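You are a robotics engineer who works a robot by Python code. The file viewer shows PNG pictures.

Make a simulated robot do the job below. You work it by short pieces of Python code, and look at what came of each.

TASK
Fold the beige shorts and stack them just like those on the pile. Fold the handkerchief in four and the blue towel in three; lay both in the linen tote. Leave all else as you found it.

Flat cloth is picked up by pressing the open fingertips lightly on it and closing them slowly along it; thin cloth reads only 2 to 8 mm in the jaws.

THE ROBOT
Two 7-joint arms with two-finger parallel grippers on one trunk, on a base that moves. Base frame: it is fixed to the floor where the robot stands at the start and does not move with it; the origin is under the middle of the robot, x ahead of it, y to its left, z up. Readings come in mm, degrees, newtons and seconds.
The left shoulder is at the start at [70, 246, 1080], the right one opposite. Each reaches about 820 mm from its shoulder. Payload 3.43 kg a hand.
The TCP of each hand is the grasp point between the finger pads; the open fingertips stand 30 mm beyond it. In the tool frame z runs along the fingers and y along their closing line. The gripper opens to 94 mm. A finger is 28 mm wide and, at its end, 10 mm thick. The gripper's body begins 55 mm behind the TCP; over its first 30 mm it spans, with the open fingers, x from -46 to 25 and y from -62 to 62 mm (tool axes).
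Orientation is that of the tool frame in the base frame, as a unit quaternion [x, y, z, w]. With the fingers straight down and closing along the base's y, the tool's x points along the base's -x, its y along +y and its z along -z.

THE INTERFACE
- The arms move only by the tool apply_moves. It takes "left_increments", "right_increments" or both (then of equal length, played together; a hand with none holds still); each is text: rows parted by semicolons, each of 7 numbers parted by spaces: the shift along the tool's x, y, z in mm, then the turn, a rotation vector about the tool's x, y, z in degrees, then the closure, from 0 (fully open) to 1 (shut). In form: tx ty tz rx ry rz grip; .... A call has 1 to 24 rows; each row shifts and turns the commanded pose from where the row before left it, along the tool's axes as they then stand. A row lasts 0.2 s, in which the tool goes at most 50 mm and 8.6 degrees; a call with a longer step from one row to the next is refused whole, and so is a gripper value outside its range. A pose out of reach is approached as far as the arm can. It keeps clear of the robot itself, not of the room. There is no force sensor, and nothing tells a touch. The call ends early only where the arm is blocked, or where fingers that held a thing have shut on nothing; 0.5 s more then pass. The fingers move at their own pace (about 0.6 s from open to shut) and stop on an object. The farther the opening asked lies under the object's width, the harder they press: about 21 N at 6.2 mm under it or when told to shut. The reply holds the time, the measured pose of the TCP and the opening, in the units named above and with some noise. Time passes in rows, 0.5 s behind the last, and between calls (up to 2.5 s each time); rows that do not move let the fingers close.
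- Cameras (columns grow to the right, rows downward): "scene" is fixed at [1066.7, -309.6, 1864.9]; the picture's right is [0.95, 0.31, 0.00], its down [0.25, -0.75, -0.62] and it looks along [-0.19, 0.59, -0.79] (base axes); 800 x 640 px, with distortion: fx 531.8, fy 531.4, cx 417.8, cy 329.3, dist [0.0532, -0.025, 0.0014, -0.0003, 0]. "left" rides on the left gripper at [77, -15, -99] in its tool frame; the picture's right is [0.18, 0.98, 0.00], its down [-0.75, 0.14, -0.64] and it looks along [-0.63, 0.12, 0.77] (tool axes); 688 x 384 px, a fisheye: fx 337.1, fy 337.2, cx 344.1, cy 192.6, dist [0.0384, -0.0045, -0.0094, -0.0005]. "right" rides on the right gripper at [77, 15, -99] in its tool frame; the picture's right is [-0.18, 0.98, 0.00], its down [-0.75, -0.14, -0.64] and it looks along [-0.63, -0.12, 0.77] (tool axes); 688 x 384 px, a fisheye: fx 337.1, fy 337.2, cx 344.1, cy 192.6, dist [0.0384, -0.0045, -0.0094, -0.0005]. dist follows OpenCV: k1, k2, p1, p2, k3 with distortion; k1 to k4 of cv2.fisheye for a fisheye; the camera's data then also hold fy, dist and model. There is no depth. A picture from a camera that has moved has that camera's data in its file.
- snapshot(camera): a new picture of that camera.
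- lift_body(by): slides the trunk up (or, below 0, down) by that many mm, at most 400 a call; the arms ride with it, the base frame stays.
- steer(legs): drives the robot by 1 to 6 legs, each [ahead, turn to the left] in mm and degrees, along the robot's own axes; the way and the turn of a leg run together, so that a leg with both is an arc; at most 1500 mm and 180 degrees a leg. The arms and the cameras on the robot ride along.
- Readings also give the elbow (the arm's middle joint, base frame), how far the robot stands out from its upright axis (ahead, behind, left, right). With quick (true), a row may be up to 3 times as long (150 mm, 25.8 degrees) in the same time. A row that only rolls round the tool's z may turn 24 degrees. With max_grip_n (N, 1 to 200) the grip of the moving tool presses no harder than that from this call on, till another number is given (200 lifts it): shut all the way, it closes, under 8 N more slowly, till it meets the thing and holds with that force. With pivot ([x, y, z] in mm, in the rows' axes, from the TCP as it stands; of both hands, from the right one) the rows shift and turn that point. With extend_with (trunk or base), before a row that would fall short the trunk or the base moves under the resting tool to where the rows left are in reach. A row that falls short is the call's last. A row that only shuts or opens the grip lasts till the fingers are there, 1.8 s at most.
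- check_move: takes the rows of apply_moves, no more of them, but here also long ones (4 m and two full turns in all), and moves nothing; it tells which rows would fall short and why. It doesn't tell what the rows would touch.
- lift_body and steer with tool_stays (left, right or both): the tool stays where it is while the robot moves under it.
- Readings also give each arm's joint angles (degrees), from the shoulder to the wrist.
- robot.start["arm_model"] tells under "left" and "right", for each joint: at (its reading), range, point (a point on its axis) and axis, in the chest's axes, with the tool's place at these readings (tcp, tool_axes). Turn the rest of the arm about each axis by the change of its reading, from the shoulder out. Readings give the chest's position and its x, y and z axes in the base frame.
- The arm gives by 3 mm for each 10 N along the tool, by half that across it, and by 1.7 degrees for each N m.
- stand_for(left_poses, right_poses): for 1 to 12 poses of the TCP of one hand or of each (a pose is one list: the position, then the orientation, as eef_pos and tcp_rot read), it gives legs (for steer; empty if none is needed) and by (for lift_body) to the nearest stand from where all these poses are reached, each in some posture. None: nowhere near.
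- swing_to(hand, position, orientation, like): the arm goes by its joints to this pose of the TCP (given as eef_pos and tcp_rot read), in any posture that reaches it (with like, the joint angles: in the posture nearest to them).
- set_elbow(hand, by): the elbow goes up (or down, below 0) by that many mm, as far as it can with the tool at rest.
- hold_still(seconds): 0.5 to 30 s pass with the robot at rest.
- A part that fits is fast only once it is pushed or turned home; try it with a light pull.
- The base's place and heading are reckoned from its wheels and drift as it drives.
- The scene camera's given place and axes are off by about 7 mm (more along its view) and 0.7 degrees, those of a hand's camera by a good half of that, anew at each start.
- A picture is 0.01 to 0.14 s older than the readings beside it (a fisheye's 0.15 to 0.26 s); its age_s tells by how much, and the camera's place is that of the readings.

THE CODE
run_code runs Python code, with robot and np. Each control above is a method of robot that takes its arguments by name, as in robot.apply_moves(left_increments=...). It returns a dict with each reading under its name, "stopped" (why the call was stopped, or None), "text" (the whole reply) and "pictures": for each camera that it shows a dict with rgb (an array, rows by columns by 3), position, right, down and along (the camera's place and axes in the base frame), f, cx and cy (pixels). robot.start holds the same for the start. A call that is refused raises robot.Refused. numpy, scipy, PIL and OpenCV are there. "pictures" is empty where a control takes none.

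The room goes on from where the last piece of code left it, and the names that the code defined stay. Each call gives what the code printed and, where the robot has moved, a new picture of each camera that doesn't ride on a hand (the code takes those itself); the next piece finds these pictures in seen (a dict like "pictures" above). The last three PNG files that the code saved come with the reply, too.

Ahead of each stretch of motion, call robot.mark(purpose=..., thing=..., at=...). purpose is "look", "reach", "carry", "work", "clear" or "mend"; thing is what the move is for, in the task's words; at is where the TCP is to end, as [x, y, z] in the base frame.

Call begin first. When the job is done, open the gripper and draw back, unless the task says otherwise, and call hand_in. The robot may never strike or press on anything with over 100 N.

Request:
begin()

```text
The code runs in /workdir/runs/start0.
time_s: 0.0
left_eef_pos: [437.4, 391.5, 945.0]
left_tcp_rot: [-0.001, 1.0, 0.0, 0.0]
left_gripper_width: 94.1
left_joint angles: [149.5, 78.0, 34.6, 112.3, -44.3, -108.6, 63.6]
left_elbow: [130.0, 526.0, 1133.0]
right_eef_pos: [358.5, -5.8, 1001.0]
right_tcp_rot: [-0.001, 1.0, 0.0, 0.0]
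right_gripper_width: 94.1
right_joint angles: [152.4, 11.3, 54.0, 114.0, -12.6, -72.6, 86.1]
right_elbow: [219.0, -279.0, 1328.0]
trunk travel left (down, up): [-660.0, 180.0]
robot x, y, heading: [0.5, 0.3, 0.1]
stands out: [500.0, 270.0, 600.0, 350.0]
chest position: [0.1, 0.1, 1079.9]
chest axes: [[1.0, 0.0, -0.0002], [0.0, 1.0, -0.0001], [0.0002, 0.0001, 1.0]]
at 0 s; pictures: scene
```

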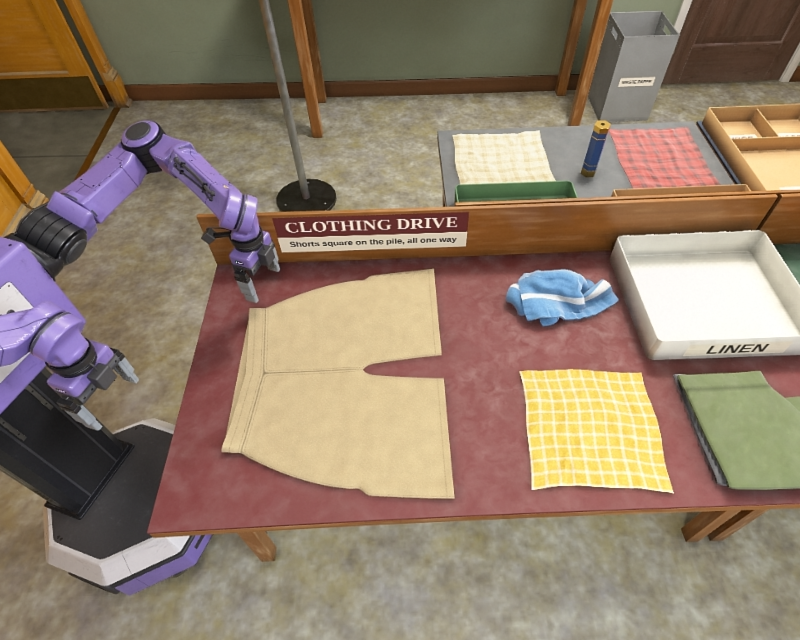

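```python
import json, PIL.Image as I, cv2
print({k:(v if k not in('pictures',) else None) for k,v in robot.start.items()})
p=robot.start['pictures']['scene']
print({k:v for k,v in p.items() if k!='rgb'})
I.fromarray(p['rgb']).resize((1600,1280),I.LANCZOS).save('s.png')
for c in ['left','right']:
    r=robot.snapshot(camera=c)
    q=r['pictures'][c]
    print({k:v for k,v in q.items() if k!='rgb'})
    I.fromarray(q['rgb']).resize((1376,768),I.LANCZOS).save(c+'.png')
```

```text
{'stopped': None, 'text': 'time_s: 0.0\nleft_eef_pos: [437.4, 391.5, 945.0]\nleft_tcp_rot: [-0.001, 1.0, 0.0, 0.0]\nleft_gripper_width: 94.1\nleft_joint angles: [149.5, 78.0, 34.6, 112.3, -44.3, -108.6, 63.6]\nleft_elbow: [130.0, 526.0, 1133.0]\nright_eef_pos: [358.5, -5.8, 1001.0]\nright_tcp_rot: [-0.001, 1.0, 0.0, 0.0]\nright_gripper_width: 94.1\nright_joint angles: [152.4, 11.3, 54.0, 114.0, -12.6, -72.6, 86.1]\nright_elbow: [219.0, -279.0, 1328.0]\ntrunk travel left (down, up): [-660.0, 180.0]\nrobot x, y, heading: [0.5, 0.3, 0.1]\nstands out: [500.0, 270.0, 600.0, 350.0]\nchest position: [0.1, 0.1, 1079.9]\nchest axes: [[1.0, 0.0, -0.0002], [0.0, 1.0, -0.0001], [0.0002, 0.0001, 1.0]]', 'time_s': 0.0, 'left_eef_pos': [437.4, 391.5, 945.0], 'left_tcp_rot': [-0.001, 1.0, 0.0, 0.0], 'left_gripper_width': 94.1, 'left_joint angles': [149.5, 78.0, 34.6, 112.3, -44.3, -108.6, 63.6], 'left_elbow': [130.0, 526.0, 1133.0], 'right_eef_pos': [358.5, -5.8, 1001.0], 'right_tcp_rot': [-0.001, 1.0, 0.0, 0.0], 'right_gripper_width': 94.1, 'right_joint angles': [152.4, 11.3, 54.0, 114.0, -12.6, -72.6, 86.1], 'right_elbow': [219.0, -279.0, 1328.0], 'trunk travel left (down, up)': [-660.0, 180.0], 'robot x, y, heading': [0.5, 0.3, 0.1], 'stands out': [500.0, 270.0, 600.0, 350.0], 'chest position': [0.1, 0.1, 1079.9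], 'chest axes': [[1.0, 0.0, -0.0002], [0.0, 1.0, -0.0001], [0.0002, 0.0001, 1.0]], 'pictures': None, 'arm_model': {'left': {'at': [149.49, 78.03, 34.6, 112.26, -44.32, -108.61, 63.6], 'range': [[-66.0, 170.0], [-23.0, 147.0], [-147.0, 147.0], [2.0, 144.0], [-164.0, 164.0], [-164.0, 164.0], [-172.0, 172.0]], 'point': [[69.8, 176.9, 0.1], [69.8, 246.1, 0.1], [79.0, 331.1, 15.6], [129.7, 525.9, 53.7], [237.6, 500.1, 58.0], [437.2, 391.1, 55.5], [437.2, 391.1, 0.5]], 'axis': [[0.0, -1.0, -0.0001], [-0.8616, -0.0001, 0.5075], [-0.1052, -0.9783, -0.1787], [0.0806, 0.1708, -0.982], [-0.8775, 0.4795, 0.0114], [-0.7749, -0.3868, 0.5], [0.0002, -0.0008, 1.0]], 'slides': [False, False, False, False, False, False, False], 'tcp': [437.2, 391.2, -134.5], 'tool_axes': [[-1.0, -0.0017, 0.0002], [-0.0017, 1.0, 0.0008], [-0.0002, 0.0008, -1.0]]}, 'right': {'at': [152.43, 11.27, 54.03, 114.01, -12.62, -72.59, 86.13], 'range': [[-66.0, 170.0], [-23.0, 147.0], [-147.0, 147.0], [2.0, 144.0], [-164.0, 164.0], [-164.0, 164.0], [-172.0, 172.0]], 'point': [[69.8, -177.2, 0.1], [69.8, -246.4, 0.1], [109.2, -263.4, 75.6], [218.8, -279.5, 247.9], [276.6, -189.1, 219.1], [358.0, -6.1, 111.4], [358.1, -6.1, 56.4]], 'axis': [[0.0, -1.0, -0.0001], [0.8865, 0.0001, -0.4627], [0.4538, -0.1955, 0.8694], [-0.6643, 0.576, 0.4763], [0.3579, 0.8046, -0.4739], [0.8646, -0.057, -0.4993], [0.001, 0.0003, -1.0]], 'slides': [False, False, False, False, False, False, False], 'tcp': [358.2, -6.0, -78.6], 'tool_axes': [[-1.0, -0.0015, -0.001], [-0.0015, 1.0, 0.0003], [0.001, 0.0003, -1.0]]}}}
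{'position': array([1066.7, -309.6, 1864.9]), 'right': array([0.9494, 0.3141, 0.    ]), 'down': array([ 0.2469, -0.7463, -0.6181]), 'along': array([-0.1941,  0.5868, -0.7861]), 'f': 531.8, 'cx': 417.8, 'cy': 329.3, 'fy': 531.4, 'dist': array([ 0.0532, -0.025 ,  0.0014, -0.0003,  0.    ]), 'model': 'radial', 'age_s': 0.089}
{'position': array([ 360.8,  376.9, 1045.1]), 'right': array([-1.847e-01,  9.828e-01, -3.000e-04]), 'down': array([0.7538, 0.1418, 0.6416]), 'along': array([ 0.6307,  0.1183, -0.7669]), 'f': 337.1, 'cx': 344.1, 'cy': 192.6, 'fy': 337.2, 'dist': array([ 0.0384, -0.0045, -0.0094, -0.0005]), 'model': 'fisheye', 'age_s': 0.207}
{'position': array([ 282.4,    8.8, 1100.3]), 'right': array([ 1.840e-01,  9.829e-01, -5.000e-04]), 'down': array([ 0.7531, -0.1406,  0.6427]), 'along': array([ 0.6317, -0.1186, -0.7662]), 'f': 337.1, 'cx': 344.1, 'cy': 192.6, 'fy': 337.2, 'dist': array([ 0.0384, -0.0045, -0.0094, -0.0005]), 'model': 'fisheye', 'age_s': 0.173}
at 0 s; pictures: s.png, left.png, right.png
```

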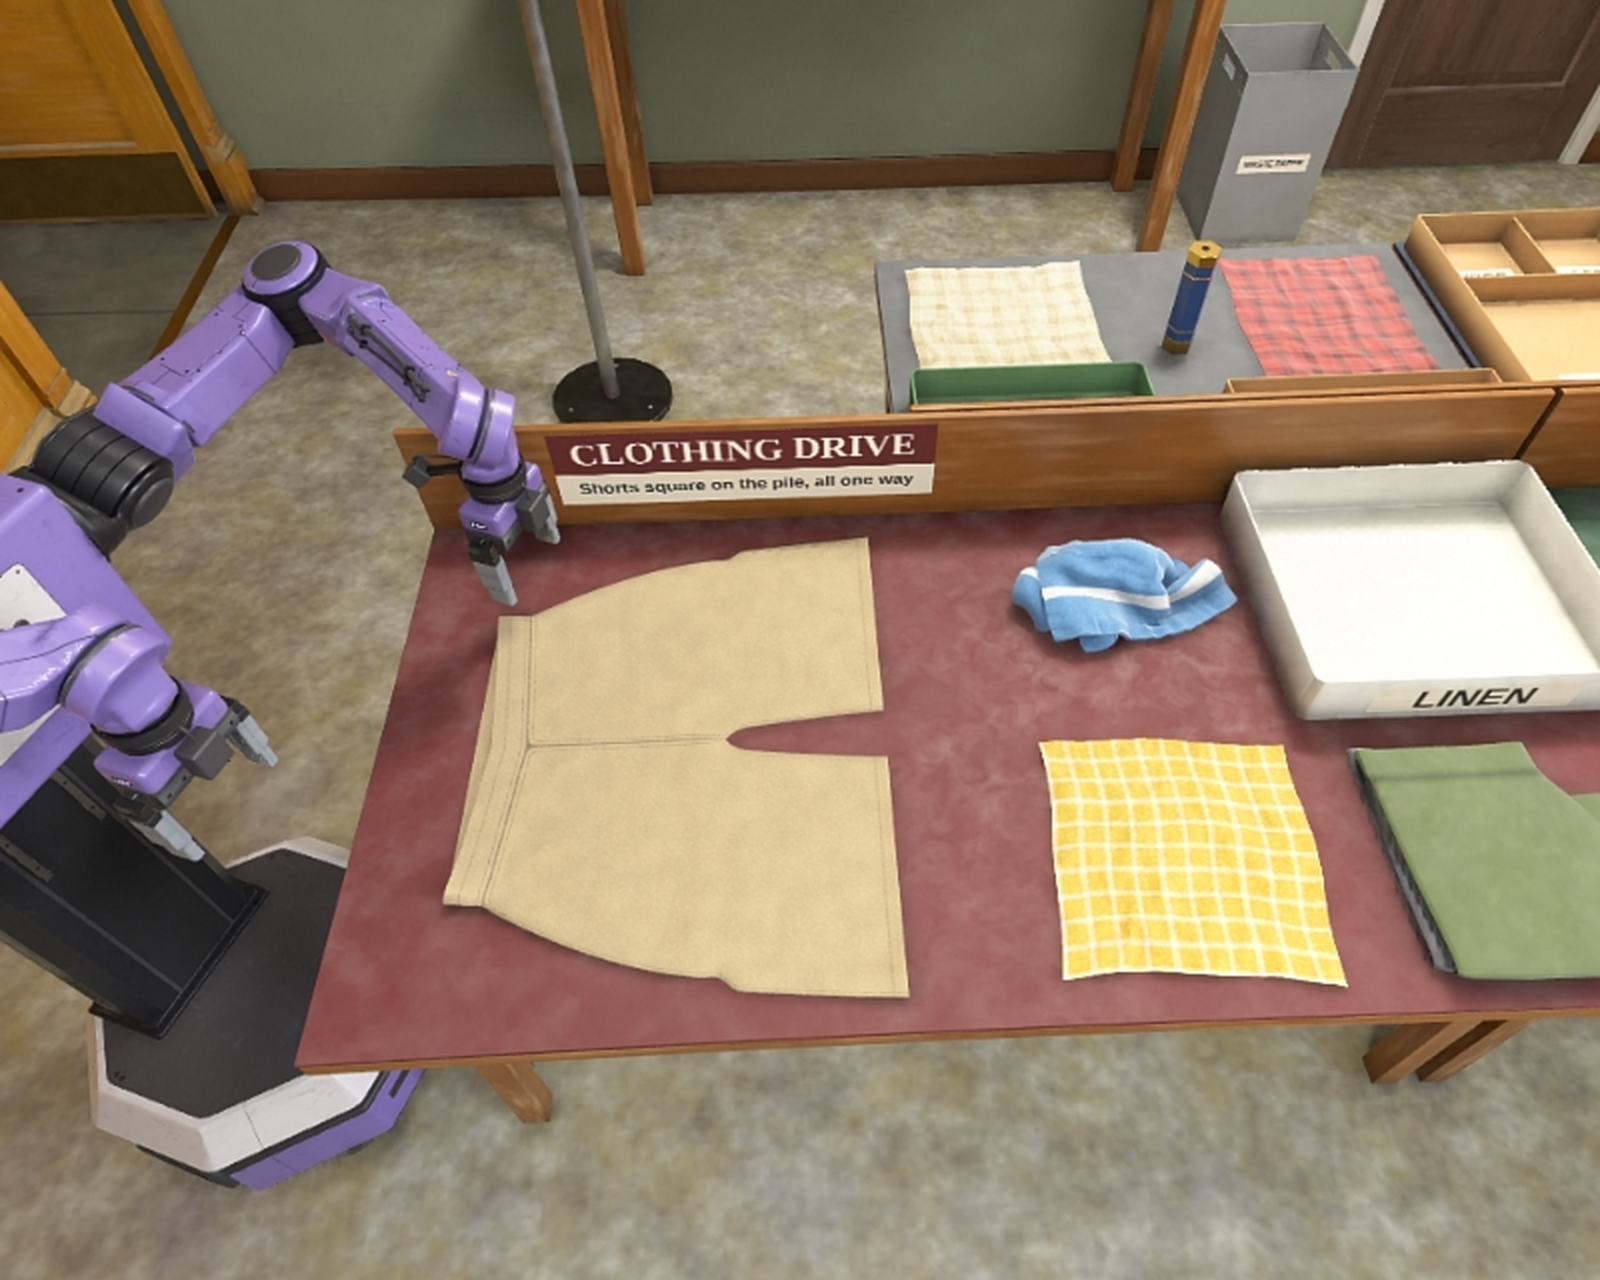

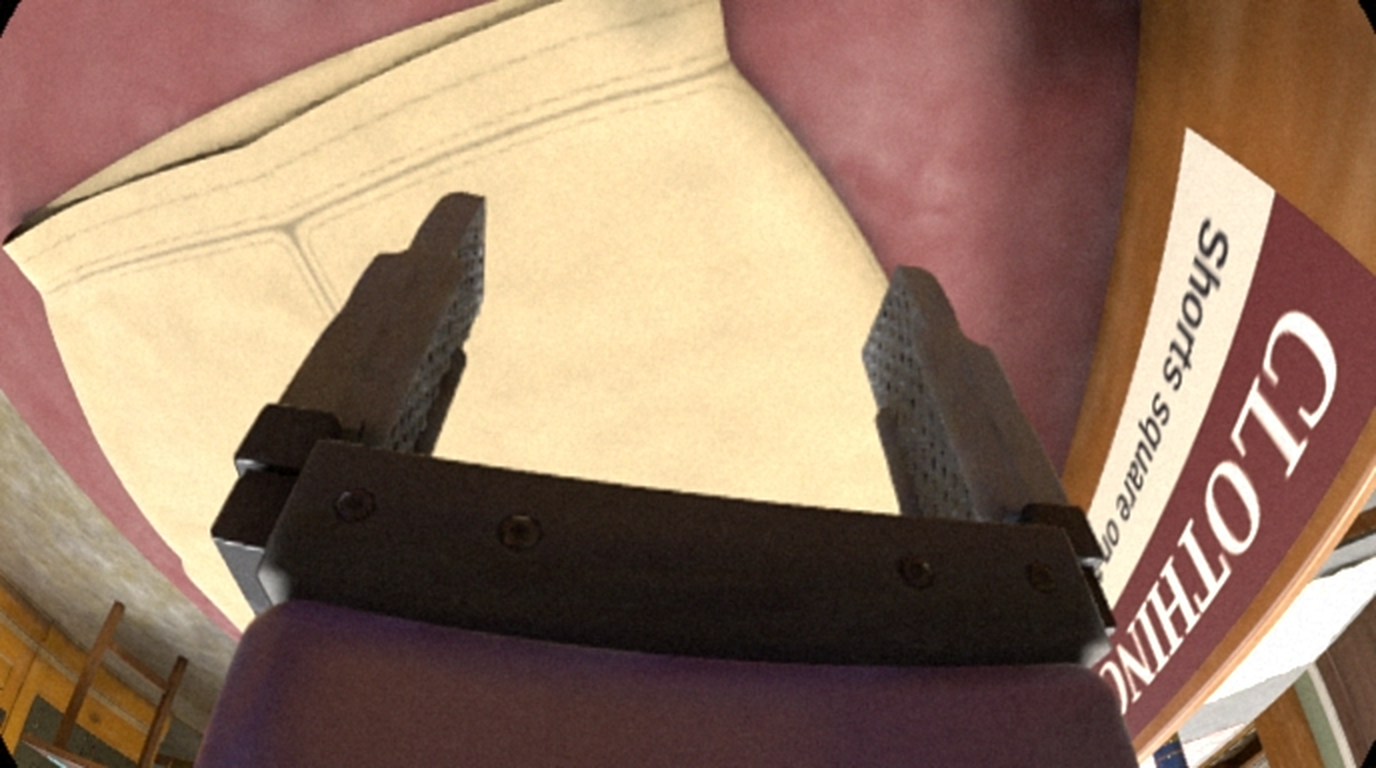

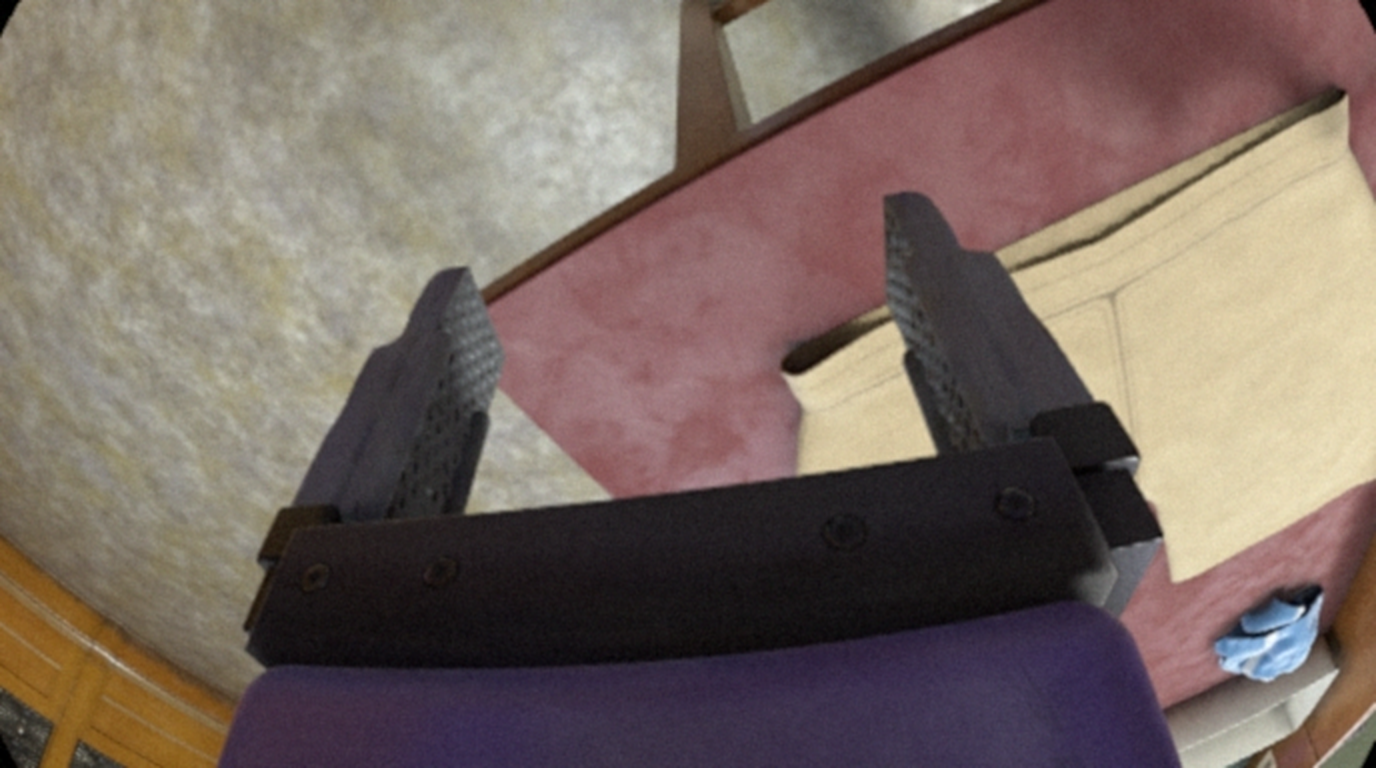

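```python
from scipy.spatial.transform import Rotation as R
def Kof(p): return np.array([[p['f'],0,p['cx']],[0,p.get('fy',p['f']),p['cy']],[0,0,1.]])
def Rof(p):
    M=np.array([p['right'],p['down'],p['along']],float)
    u,s,vt=np.linalg.svd(M); return u@vt
def ray(p,uv):
    uv=np.array(uv,float).reshape(-1,1,2)
    if p['model']=='fisheye': n=cv2.fisheye.undistortPoints(uv,Kof(p),np.array(p['dist'],float))
    else: n=cv2.undistortPoints(uv,Kof(p),np.array(p['dist'],float))
    n=n.reshape(-1,2); d=np.c_[n,np.ones(len(n))]@Rof(p)
    return d/np.linalg.norm(d,axis=1)[:,None]
def onz(p,uv,z):
    d=ray(p,uv); o=np.array(p['position'],float)
    r=o+d*((z-o[2])/d[:,2])[:,None]
    return r if np.ndim(uv)>1 else r[0]
def proj(p,P):
    P=np.array(P,float).reshape(-1,3); c=(P-np.array(p['position']))@Rof(p).T
    if p['model']=='fisheye':
        r=np.hypot(c[:,0],c[:,1]); th=np.arctan2(r,c[:,2]); k=p['dist']
        td=th*(1+k[0]*th**2+k[1]*th**4+k[2]*th**6+k[3]*th**8)
        s=td/np.maximum(r,1e-9); x=c[:,0]*s; y=c[:,1]*s
        bad=th>1.45
    else:
        k=p['dist']; a=c[:,0]/c[:,2]; b=c[:,1]/c[:,2]; r2=a*a+b*b
        g=1+k[0]*r2+k[1]*r2*r2+k[4]*r2**3
        x=a*g+2*k[2]*a*b+k[3]*(r2+2*a*a); y=b*g+k[2]*(r2+2*b*b)+2*k[3]*a*b
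        bad=(c[:,2]<=0)|(r2>2)
    o=np.c_[x*p['f']+p['cx'],y*p.get('fy',p['f'])+p['cy']]
    o[bad]=-1e4
    return o
def tri(obs):
    A=np.zeros((3,3));b=np.zeros(3)
    for p,uv in obs:
        d=ray(p,uv)[0]; M=np.eye(3)-np.outer(d,d); A+=M; b+=M@np.array(p['position'],float)
    X=np.linalg.solve(A,b)
    return X,[float(np.round(np.linalg.norm(np.cross(X-np.array(p['position']),ray(p,uv)[0])),1)) for p,uv in obs]
S0=robot.start['pictures']['scene']
L0=robot.snapshot(camera='left')['pictures']['left']; R0=robot.snapshot(camera='right')['pictures']['right']
h=lambda x,y:((x-.5)/2,(y-.5)/2)
print(tri([(S0,h(529,746)),(L0,h(291,229)),(R0,h(1113,295))]))
print(tri([(L0,h(291,229)),(R0,h(1113,295))]))
print(tri([(S0,h(444,902)),(L0,h(4,246)),(R0,h(782,374))]))
print(tri([(S0,h(908,996)),(R0,h(1174,582))]))
print(tri([(S0,h(531,616)),(L0,h(730,62)),(R0,h(1349,150))]))
for z in (740,750,760):
  print(z,onz(S0,[h(297,1066),h(436,530),h(1598,1007),h(1222,503)],z).round())
```

```text
(array([504.45748952, 229.37686705, 806.03641159]), [11.5, 1.8, 10.9])
(array([508.93987218, 222.85424089, 796.6597166 ]), [0.7, 0.7])
(array([520.01922018,  25.89603512, 815.99230656]), [8.0, 3.6, 9.6])
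(array([943.09230129, 270.62974537, 743.65625802]), [156.2, 156.2])
(array([413.38987021, 404.95534298, 808.59877004]), [14.3, 5.3, 11.1])
740 [[ 433. -144.  740.]
 [ 152.  575.  740.]
 [1695.  341.  740.]
 [1248.  998.  740.]]
750 [[ 438. -145.  750.]
 [ 160.  567.  750.]
 [1690.  335.  750.]
 [1246.  987.  750.]]
760 [[ 444. -147.  760.]
 [ 168.  560.  760.]
 [1684.  329.  760.]
 [1244.  975.  760.]]
at 0 s; pictures: none, as the robot has not moved
```

```python
ZT=795
a,b=onz(S0,[h(297,1066),h(1598,1007)],ZT); print(a,b,np.degrees(np.arctan2(*(b-a)[[1,0]])))
c,d=onz(S0,[h(436,530),h(1222,503)],ZT); print(c,d,np.degrees(np.arctan2(*(d-c)[[1,0]])), np.degrees(np.arctan2(*(c-a)[[1,0]])))
def topview(p,O,ang,ur,vr,z,s=1.0,grid=100):
    ca,sa=np.cos(np.radians(ang)),np.sin(np.radians(ang))
    us=np.arange(ur[0],ur[1],1/s); vs=np.arange(vr[1],vr[0],-1/s)
    U,V=np.meshgrid(us,vs)
    P=np.stack([O[0]+U*ca-V*sa,O[1]+U*sa+V*ca,np.full(U.shape,z)],-1)
    m=proj(p,P.reshape(-1,3)).reshape(U.shape+(2,)).astype(np.float32)
    im=cv2.remap(p['rgb'],m[...,0],m[...,1],cv2.INTER_CUBIC).copy()
    if grid:
        ov=im.copy()
        for u in range(int(np.ceil(ur[0]/grid))*grid,int(ur[1]),grid):
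            x=int(round((u-ur[0])*s)); cv2.line(ov,(x,0),(x,im.shape[0]),(0,255,255),1)
        for v in range(int(np.ceil(vr[0]/grid))*grid,int(vr[1]),grid):
            y=int(round((vr[1]-v)*s)); cv2.line(ov,(0,y),(im.shape[1],y),(0,255,255),1)
        im=cv2.addWeighted(ov,.35,im,.65,0)
        for u in range(int(np.ceil(ur[0]/grid))*grid,int(ur[1]),grid):
            cv2.putText(im,str(u),(int((u-ur[0])*s)+2,12),0,.42,(255,255,255),1,cv2.LINE_AA)
        for v in range(int(np.ceil(vr[0]/grid))*grid,int(vr[1]),grid):
            cv2.putText(im,str(v),(2,int((vr[1]-v)*s)-2),0,.42,(255,255,255),1,cv2.LINE_AA)
    return im
TA=np.degrees(np.arctan2(*(b-a)[[1,0]])); TO=a[:2].copy()
I.fromarray(topview(S0,TO,TA,(-100,1600),(-100,850),ZT,1.0)).save('top.png')
I.fromarray(S0['rgb'][220:520,480:800]).resize((1280,1200),I.LANCZOS).save('z.png')
```

```text
[ 463.64730348 -151.66900919  795.        ] [1664.56750609  309.06149034  795.        ] 20.989205399760976
[196.90317201 532.09563289 795.        ] [1238.86741203  934.42346432  795.        ] 21.112792043419883 111.31130530471548
at 0 s; pictures: top.png, z.png
```

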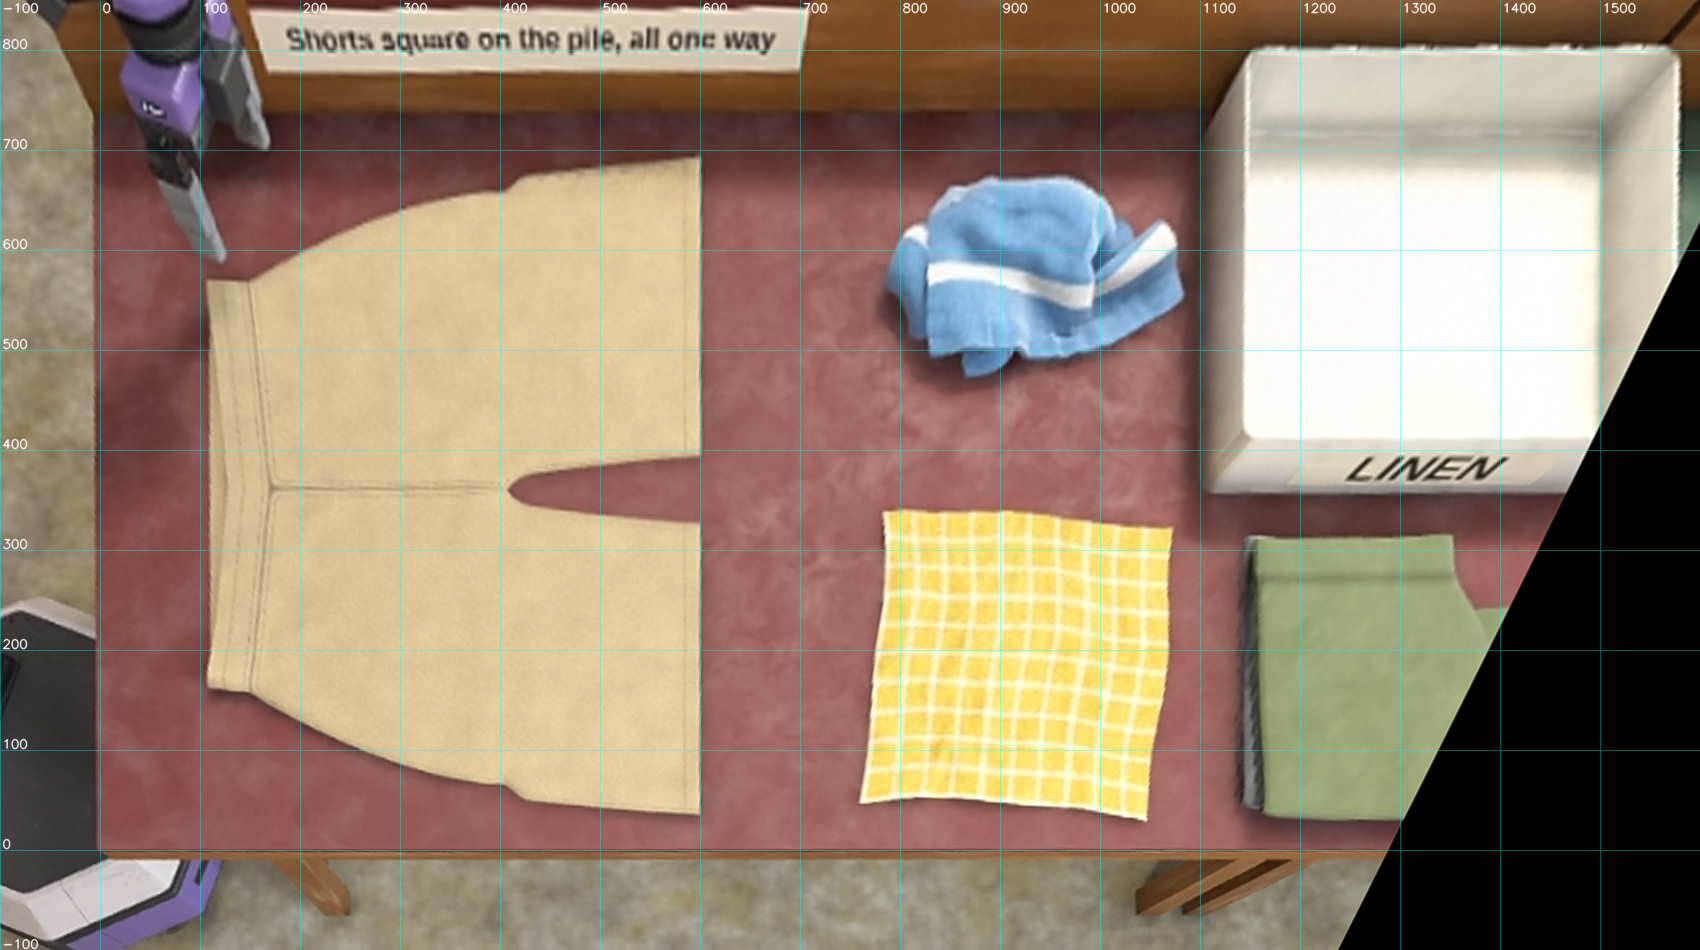

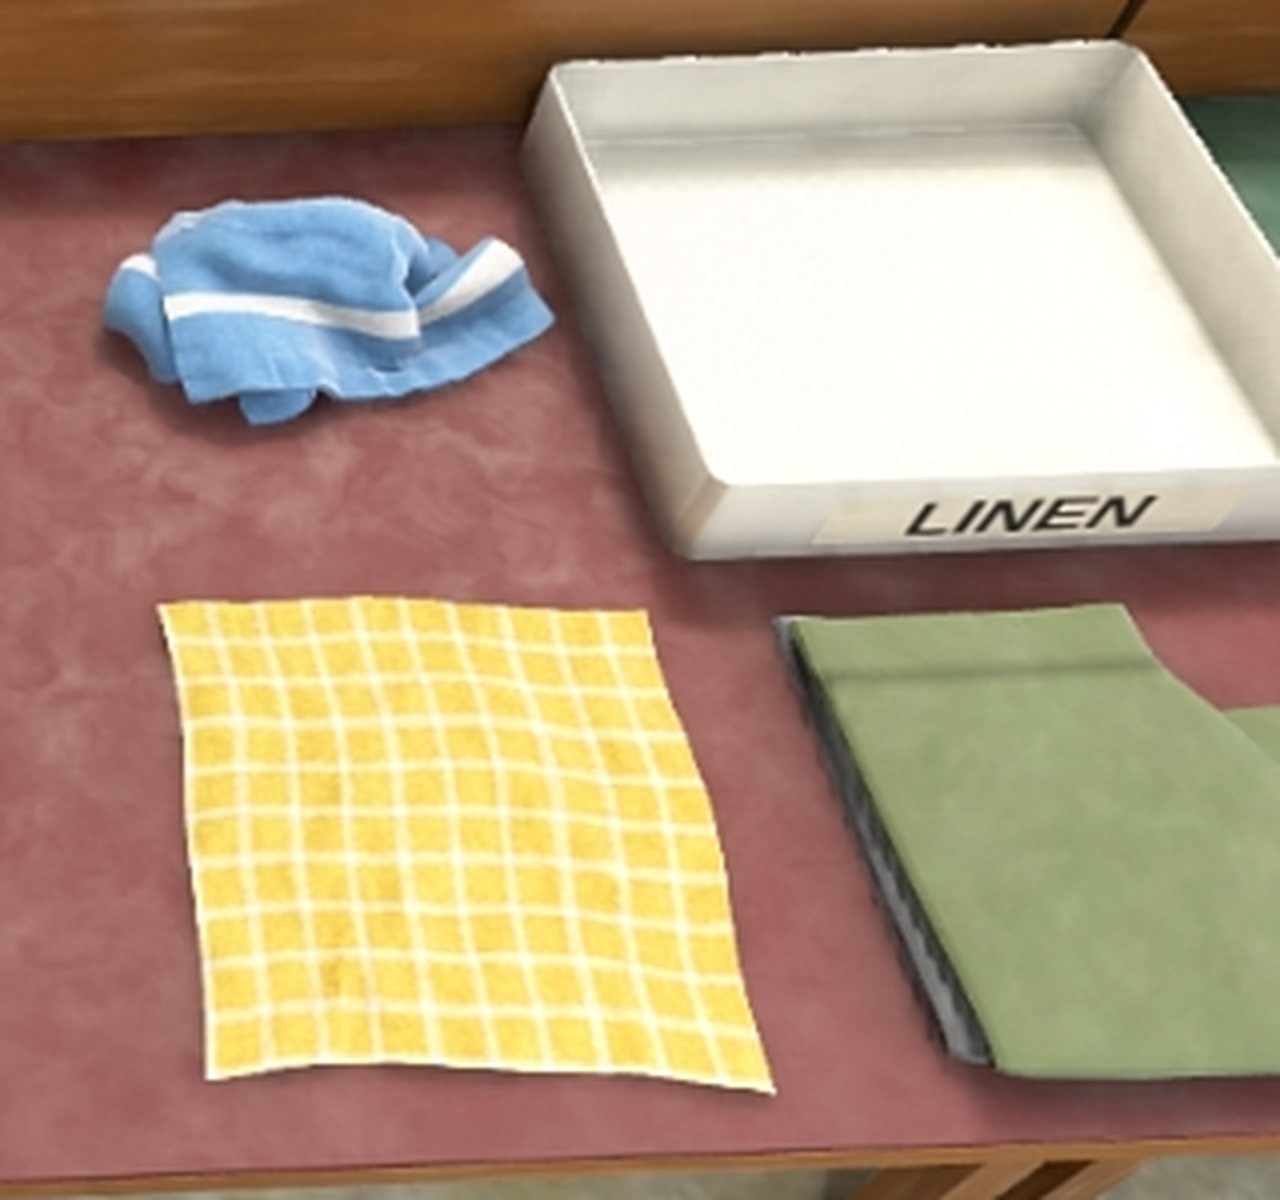

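```python
def T(P):
    P=np.array(P,float); ca,sa=np.cos(np.radians(TA)),np.sin(np.radians(TA))
    d=P[...,:2]-TO; o=P.copy(); o[...,0]=d[...,0]*ca+d[...,1]*sa; o[...,1]=-d[...,0]*sa+d[...,1]*ca; return o
def B(P):
    P=np.array(P,float); ca,sa=np.cos(np.radians(TA)),np.sin(np.radians(TA))
    o=P.copy(); o[...,0]=TO[0]+P[...,0]*ca-P[...,1]*sa; o[...,1]=TO[1]+P[...,0]*sa+P[...,1]*ca; return o
np.set_printoptions(suppress=True,precision=1,linewidth=160)
print('robot',T([0,0,0]))
print('legs',T(onz(S0,[h(527,1122),h(550,1120),h(1373,1082),h(1398,1080),h(1422,1080),h(1447,1078)],0)))
for z in (200,250,300,350):
    print(z,'column foot',onz(S0,[h(165,1035),h(265,890),h(92,1012)],z)[:,:2].tolist(),)
    print('   base top',onz(S0,[h(100,1050),h(208,1115),h(290,850),h(92,1125),h(212,1170),h(305,838)],z)[:,:2].round().tolist())
im=S0['rgb'].copy()
I.fromarray(im[240:620,0:300]).resize((1050,1330),I.LANCZOS).save('z.png')
print(robot.stand_for.__doc__)
```

```text
robot [-378.6  307.7    0. ]
legs [[  22.   157.6    0. ]
 [  59.3  158.6    0. ]
 [1432.3  158.8    0. ]
 [1474.9  160.6    0. ]
 [1514.7  159.2    0. ]
 [1557.4  161.     0. ]]
200 column foot [[-90.79603038272012, -84.67534040827834], [-99.90238399824807, 164.56260760156408], [-221.42703900846845, -88.99379160034866]]
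   base top [[-168.0, -133.0], [49.0, -162.0], [-107.0, 241.0], [-101.0, -224.0], [103.0, -222.0], [-97.0, 268.0]]
250 column foot [[-56.03430203919447, -91.43024039001062], [-64.86717515692885, 150.32263500256227], [-182.74222193211358, -95.61900057385009]]
   base top [[-131.0, -138.0], [79.0, -166.0], [-72.0, 224.0], [-66.0, -226.0], [132.0, -224.0], [-62.0, 251.0]]
300 column foot [[-21.272573695668598, -98.1851403717429], [-29.831966315609634, 136.0826624035604], [-144.05740485575848, -102.24420954735155]]
   base top [[-94.0, -143.0], [110.0, -171.0], [-36.0, 208.0], [-31.0, -229.0], [161.0, -227.0], [-27.0, 233.0]]
350 column foot [[13.489154647857276, -104.94004035347521], [5.203242525709584, 121.84268980455852], [-105.37258777940337, -108.869418520853]]
   base top [[-57.0, -149.0], [140.0, -175.0], [-1.0, 191.0], [4.0, -231.0], [190.0, -230.0], [8.0, 216.0]]
None
at 0 s; pictures: z.png
```

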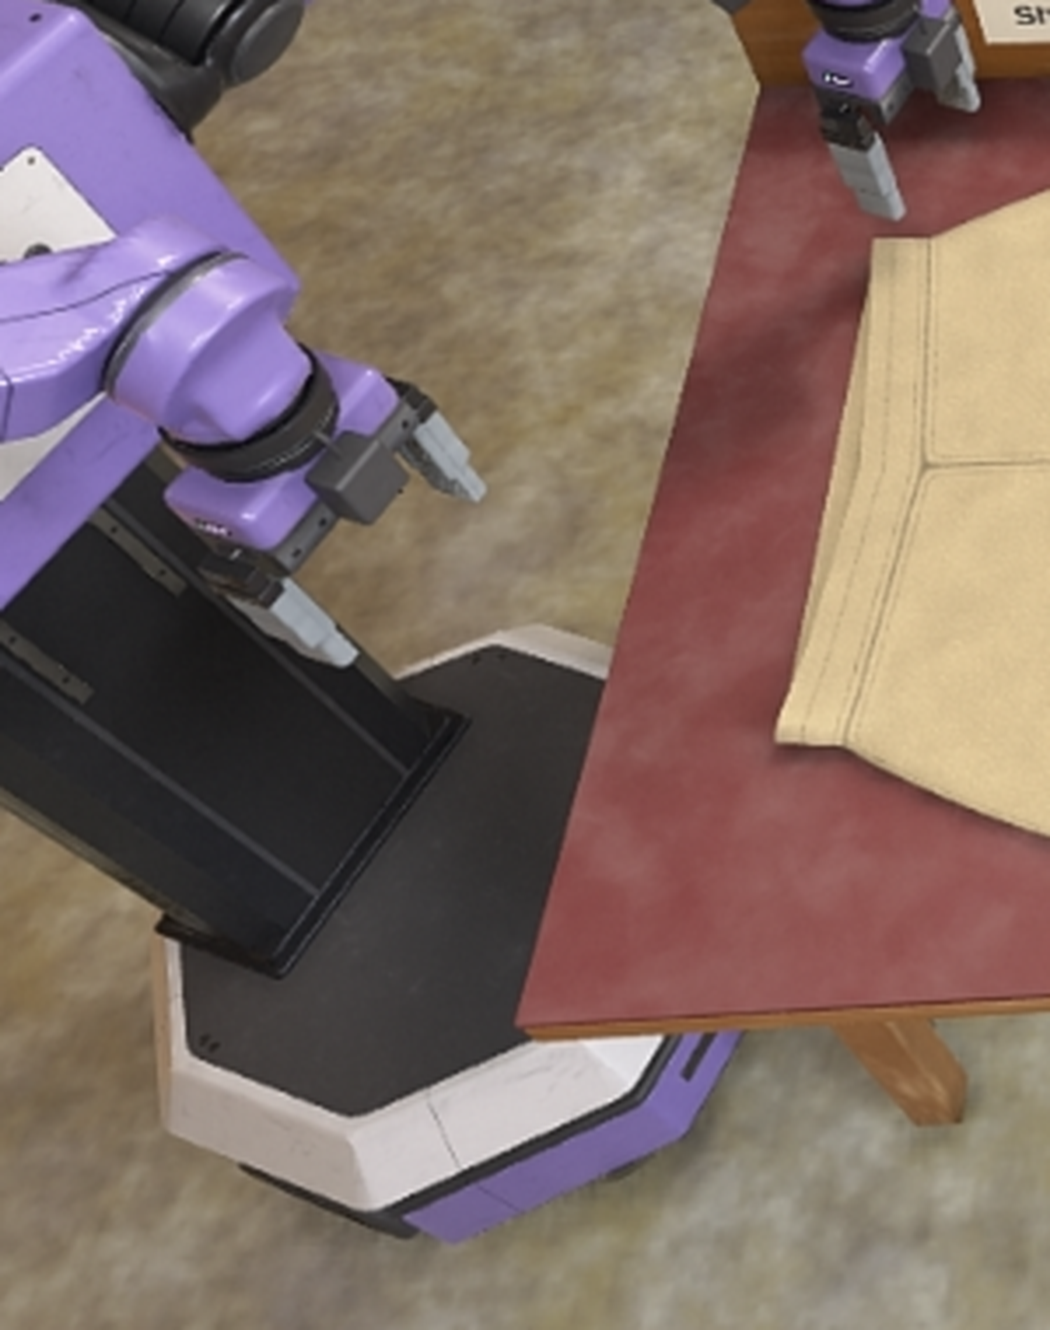

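```python
def onx(p,uv,x):
    d=ray(p,uv); o=np.array(p['position'],float); return o+d*((x-o[0])/d[:,0])[:,None]
for x in (40,80,120,160):
    print(x,onx(S0,[h(0,820),h(85,745),h(168,642),h(107,555),h(18,565),h(55,650),h(35,482)],x).round().tolist())
im=cv2.resize(S0['rgb'][100:500,0:300],None,fx=3.5,fy=3.5,interpolation=cv2.INTER_CUBIC)
for P in ([70,246,1080],[70,177,1080],[70,0,1080],[130,526,1133],[437,391,1135],[358,-6,1191],[437.4,391.5-47,915],[437.4,391.5+47,915],[358.5,-5.8-47,971],[358.5,-5.8+47,971]):
    q=proj(S0,P)[0]; cv2.circle(im,(int((q[0]+.5)*3.5),int((q[1]-100+.5)*3.5)),4,(255,0,0),-1)
I.fromarray(im).save('z.png')
```

```text
40 [[40.0, -36.0, 849.0], [40.0, 74.0, 834.0], [40.0, 221.0, 849.0], [40.0, 227.0, 994.0], [40.0, 150.0, 1056.0], [40.0, 120.0, 953.0], [40.0, 216.0, 1112.0]]
80 [[80.0, -47.0, 889.0], [80.0, 59.0, 875.0], [80.0, 200.0, 889.0], [80.0, 206.0, 1028.0], [80.0, 132.0, 1088.0], [80.0, 103.0, 989.0], [80.0, 195.0, 1141.0]]
120 [[120.0, -58.0, 928.0], [120.0, 44.0, 915.0], [120.0, 179.0, 928.0], [120.0, 185.0, 1062.0], [120.0, 114.0, 1119.0], [120.0, 87.0, 1024.0], [120.0, 175.0, 1171.0]]
160 [[160.0, -68.0, 968.0], [160.0, 29.0, 955.0], [160.0, 159.0, 968.0], [160.0, 165.0, 1096.0], [160.0, 96.0, 1151.0], [160.0, 70.0, 1060.0], [160.0, 154.0, 1200.0]]
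at 0 s; pictures: z.png
```

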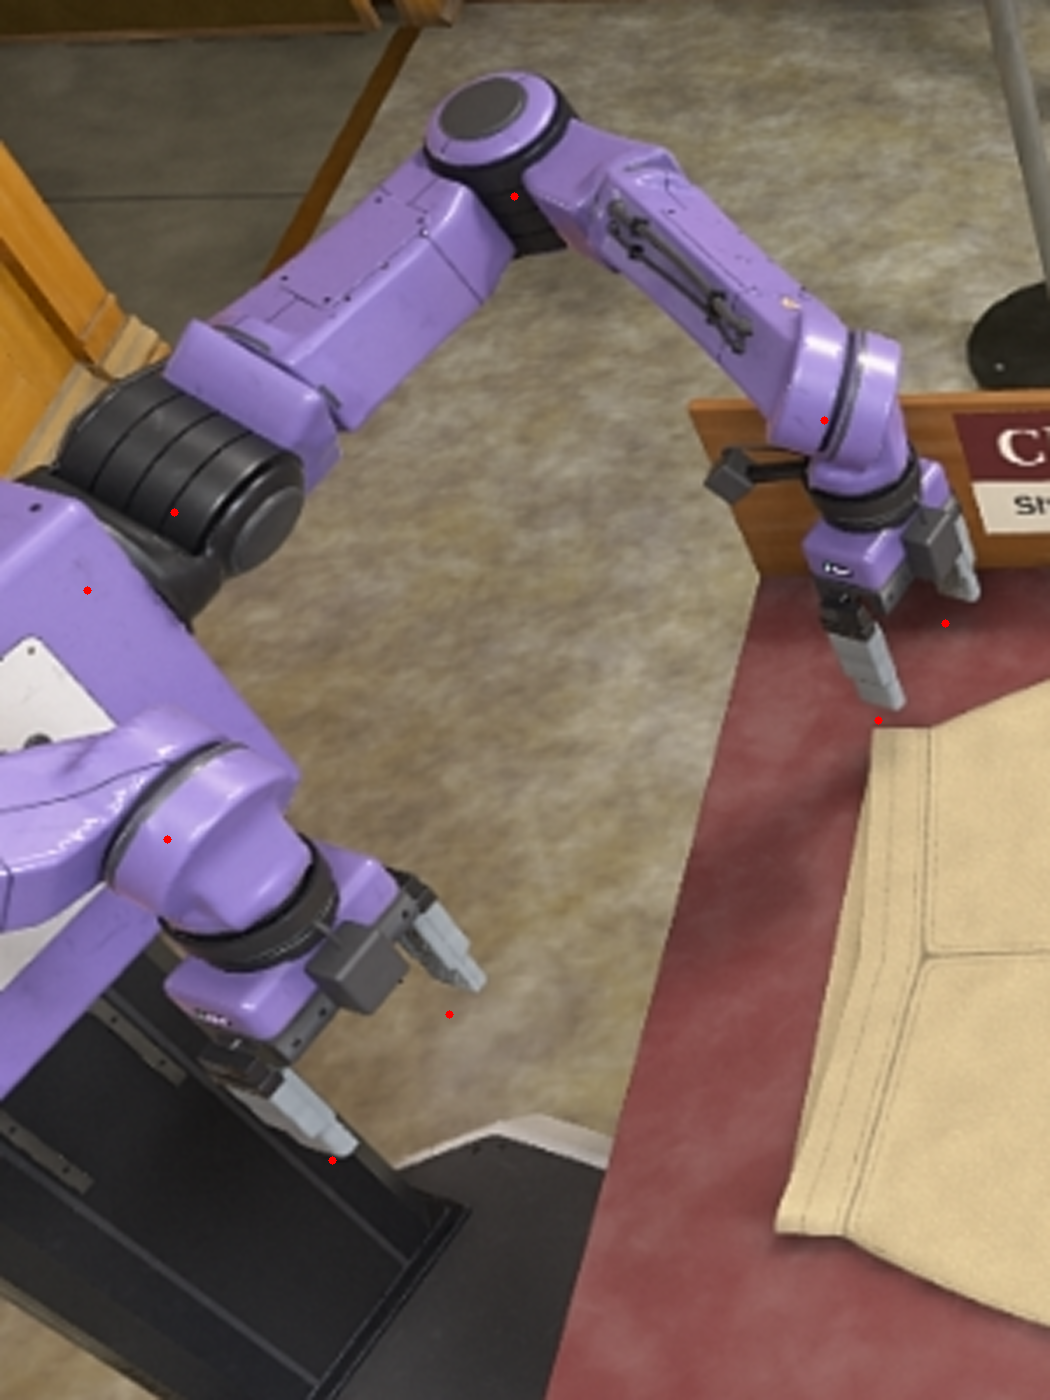

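```python
ims=[topview(p,TO,TA,(-1500,2500),(-2000,1000),0,0.25,500) for p in (R0,L0,S0)]
I.fromarray(np.vstack([np.hstack(ims[:2]),np.hstack([ims[2],ims[2]*0])])).save('top.png')
```

```text
at 0 s; pictures: top.png
```

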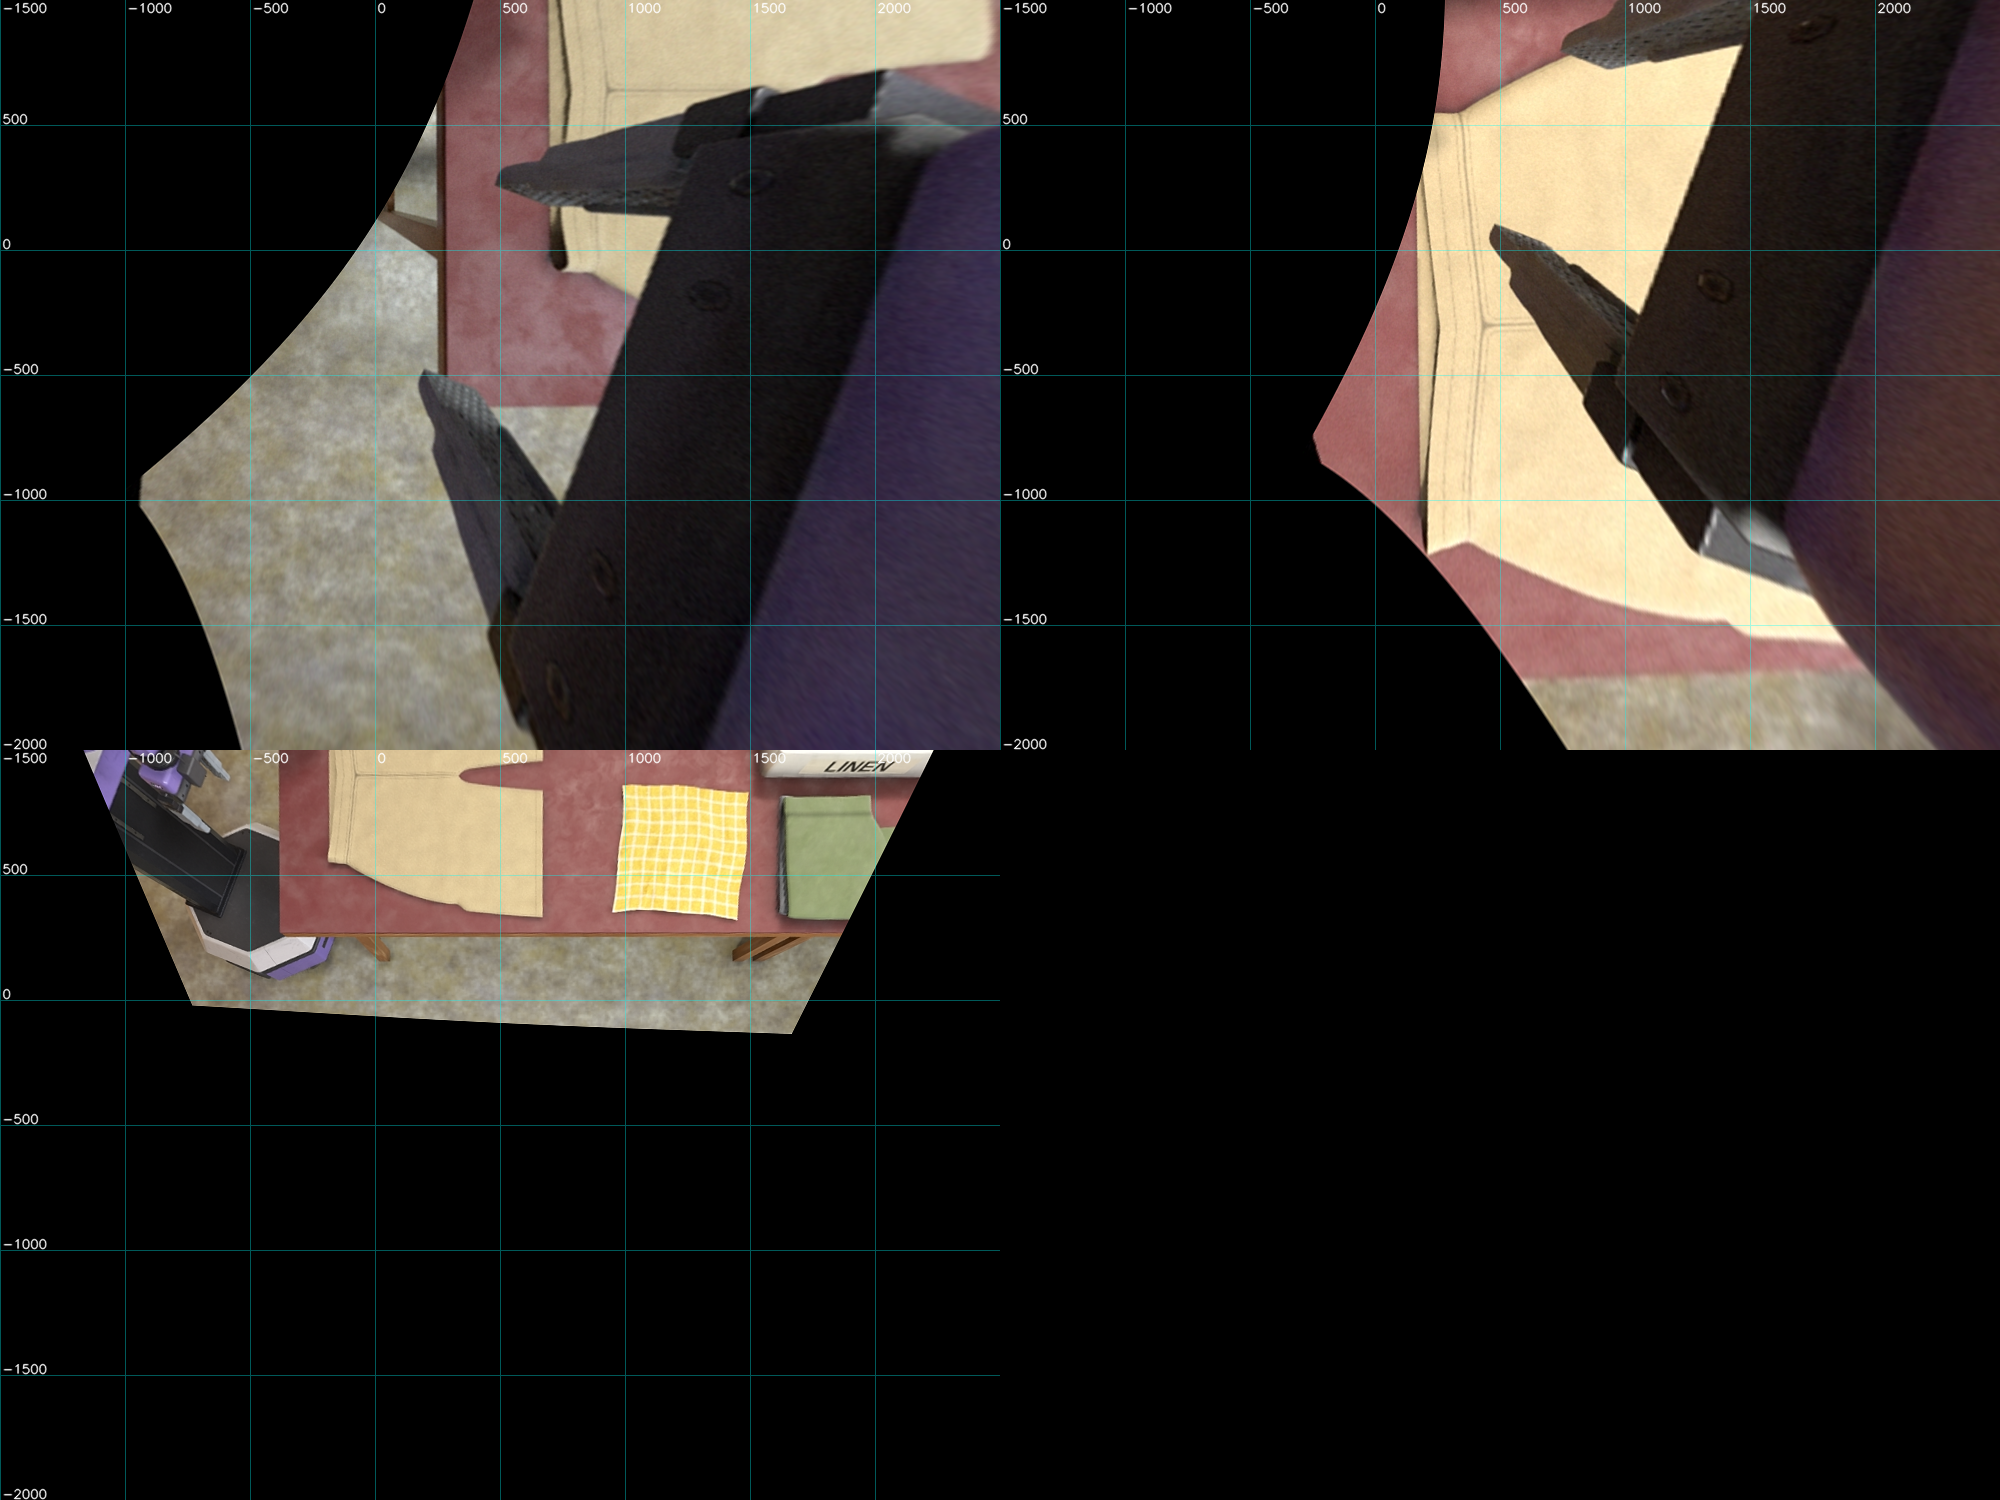

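```python
from scipy.optimize import least_squares
AM=robot.start['arm_model']
def fk(hand,q,full=False):
    m=AM[hand]; Rr=np.eye(3); t=np.zeros(3); pts=[]
    for i in range(7):
        p=np.array(m['point'][i]); ax=np.array(m['axis'][i]); ax=ax/np.linalg.norm(ax)
        pts.append(Rr@p+t)
        Ri=R.from_rotvec(ax*np.radians(q[i]-m['at'][i])).as_matrix()
        t=t+Rr@(p-Ri@p); Rr=Rr@Ri
    P=Rr@np.array(m['tcp'])+t; A=Rr@np.array(m['tool_axes']).T
    return (P,A,np.array(pts)) if full else (P,A)
def ik(hand,P,A,q0=None,w=0.02):
    m=AM[hand]; rg=np.array(m['range']); q0=np.array(m['at'] if q0 is None else q0,float)
    def f(q):
        p,a=fk(hand,q); return np.r_[p-P,R.from_matrix(a@A.T).as_rotvec()*200,(q-q0)*w]
    s=least_squares(f,np.clip(q0,rg[:,0]+3.1,rg[:,1]-3.1),bounds=(rg[:,0]+3,rg[:,1]-3),max_nfev=60)
    return s.x,np.linalg.norm(s.fun[:6])
def Rz(a): return R.from_euler('z',a,degrees=True).as_matrix()
def toolT(cam,tilt=0,tdir=90):
    # tool axes in table frame; cam = direction (deg) of tool +x; fingers lean by tilt toward direction tdir
    x=np.array([np.cos(np.radians(cam)),np.sin(np.radians(cam)),0]); z=np.array([0,0,-1.]); A=np.c_[x,np.cross(z,x),z]
    d=np.array([np.cos(np.radians(tdir)),np.sin(np.radians(tdir)),0])
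    return R.from_rotvec(np.cross(z,d)*np.radians(tilt)).as_matrix()@A
def tryik(hand,stand,P,A,zc=1080,q0=None):
    Rb=Rz(stand[2]); p=Rb.T@(np.array(P,float)-[stand[0],stand[1],zc]); q,e=ik(hand,p,Rb.T@A,q0)
    el=fk(hand,q,True)[2][3]
    return q.round(),round(e,1),(Rb@el+[stand[0],stand[1],zc]).round()
for st in [(350,-20,90),(380,-50,105)]:
  for cam in (0,180):
    print(st,cam,'L',tryik('left',st,(135,555,825),toolT(cam)))
    print(st,cam,'R',tryik('right',st,(565,670,825),toolT(cam)))
for st in [(350,-270,90),(300,-260,75)]:
  for cam in (0,180):
    print(st,cam,'L',tryik('left',st,(135,170,835),toolT(cam,30)))
    print(st,cam,'R',tryik('right',st,(565,50,835),toolT(cam,30)))
def crop(p,x0,y0,x1,y1,s):
    im=cv2.resize(p['rgb'][y0:y1,x0:x1],None,fx=s,fy=s,interpolation=cv2.INTER_CUBIC); return im
I.fromarray(np.hstack([crop(S0,225,250,295,320,10),crop(S0,80,365,150,435,10)])).save('z.png')
```

```text
(350, -20, 90) 0 L (array([118.,  25.,  35.,  82., -35., -66., 141.]), np.float64(0.0), array([  -3.,  300., 1184.]))
(350, -20, 90) 0 R (array([ 91.,   6.,  53.,  21., -26., -93., -51.]), np.float64(0.2), array([ 605.,  340., 1067.]))
(350, -20, 90) 180 L (array([102.,  37.,  61.,  82., -52., -84., -25.]), np.float64(0.0), array([ -49.,  294., 1120.]))
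(350, -20, 90) 180 R (array([ 93.,   4.,  38.,  22., -12., -91., 126.]), np.float64(0.1), array([ 600.,  341., 1073.]))
(380, -50, 105) 0 L (array([100.,  -0.,  46.,  42., -24., -84., 129.]), np.float64(0.0), array([  71.,  239., 1108.]))
(380, -50, 105) 0 R (array([100.,  33.,  50.,  49., -35., -85., -43.]), np.float64(0.0), array([ 666.,  363., 1107.]))
(380, -50, 105) 180 L (array([ 93.,   4.,  66.,  42., -43., -91., -44.]), np.float64(0.1), array([  54.,  236., 1082.]))
(380, -50, 105) 180 R (array([108.,  23.,  23.,  49., -11., -76., 127.]), np.float64(0.0), array([ 632.,  365., 1138.]))
(350, -270, 90) 0 L (array([151.,  -4.,   6., 137.,   5.,  19.,  81.]), np.float64(0.0), array([ 125.,  -33., 1317.]))
(350, -270, 90) 0 R (array([137.,  38.,  25., 141., -96., -56.,  23.]), np.float64(74.7), array([ 766.,  -21., 1235.]))
(350, -270, 90) 180 L (array([ 123.,   60.,   39.,  137., -110.,  -68.,   16.]), np.float64(0.0), array([-137.,  -52., 1150.]))
(350, -270, 90) 180 R (array([153.,  -8.,  11., 141.,  48.,   9.,  52.]), np.float64(74.8), array([ 549.,  -44., 1321.]))
(300, -260, 75) 0 L (array([ 167.,  144.,   -1.,  141., -116., -119.,  169.]), np.float64(43.3), array([ -90., -108.,  845.]))
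(300, -260, 75) 0 R (array([ 142.,   31.,   21.,  141., -114.,  -38.,   18.]), np.float64(34.4), array([ 739., -122., 1262.]))
(300, -260, 75) 180 L (array([ 104.,   77.,   58.,  141., -102.,  -90.,   23.]), np.float64(34.5), array([-163.,   30., 1086.]))
(300, -260, 75) 180 R (array([152.,  -3.,  12., 141.,   1.,  15.,  77.]), np.float64(34.5), array([ 579.,  -96., 1322.]))
at 0 s; pictures: z.png
```

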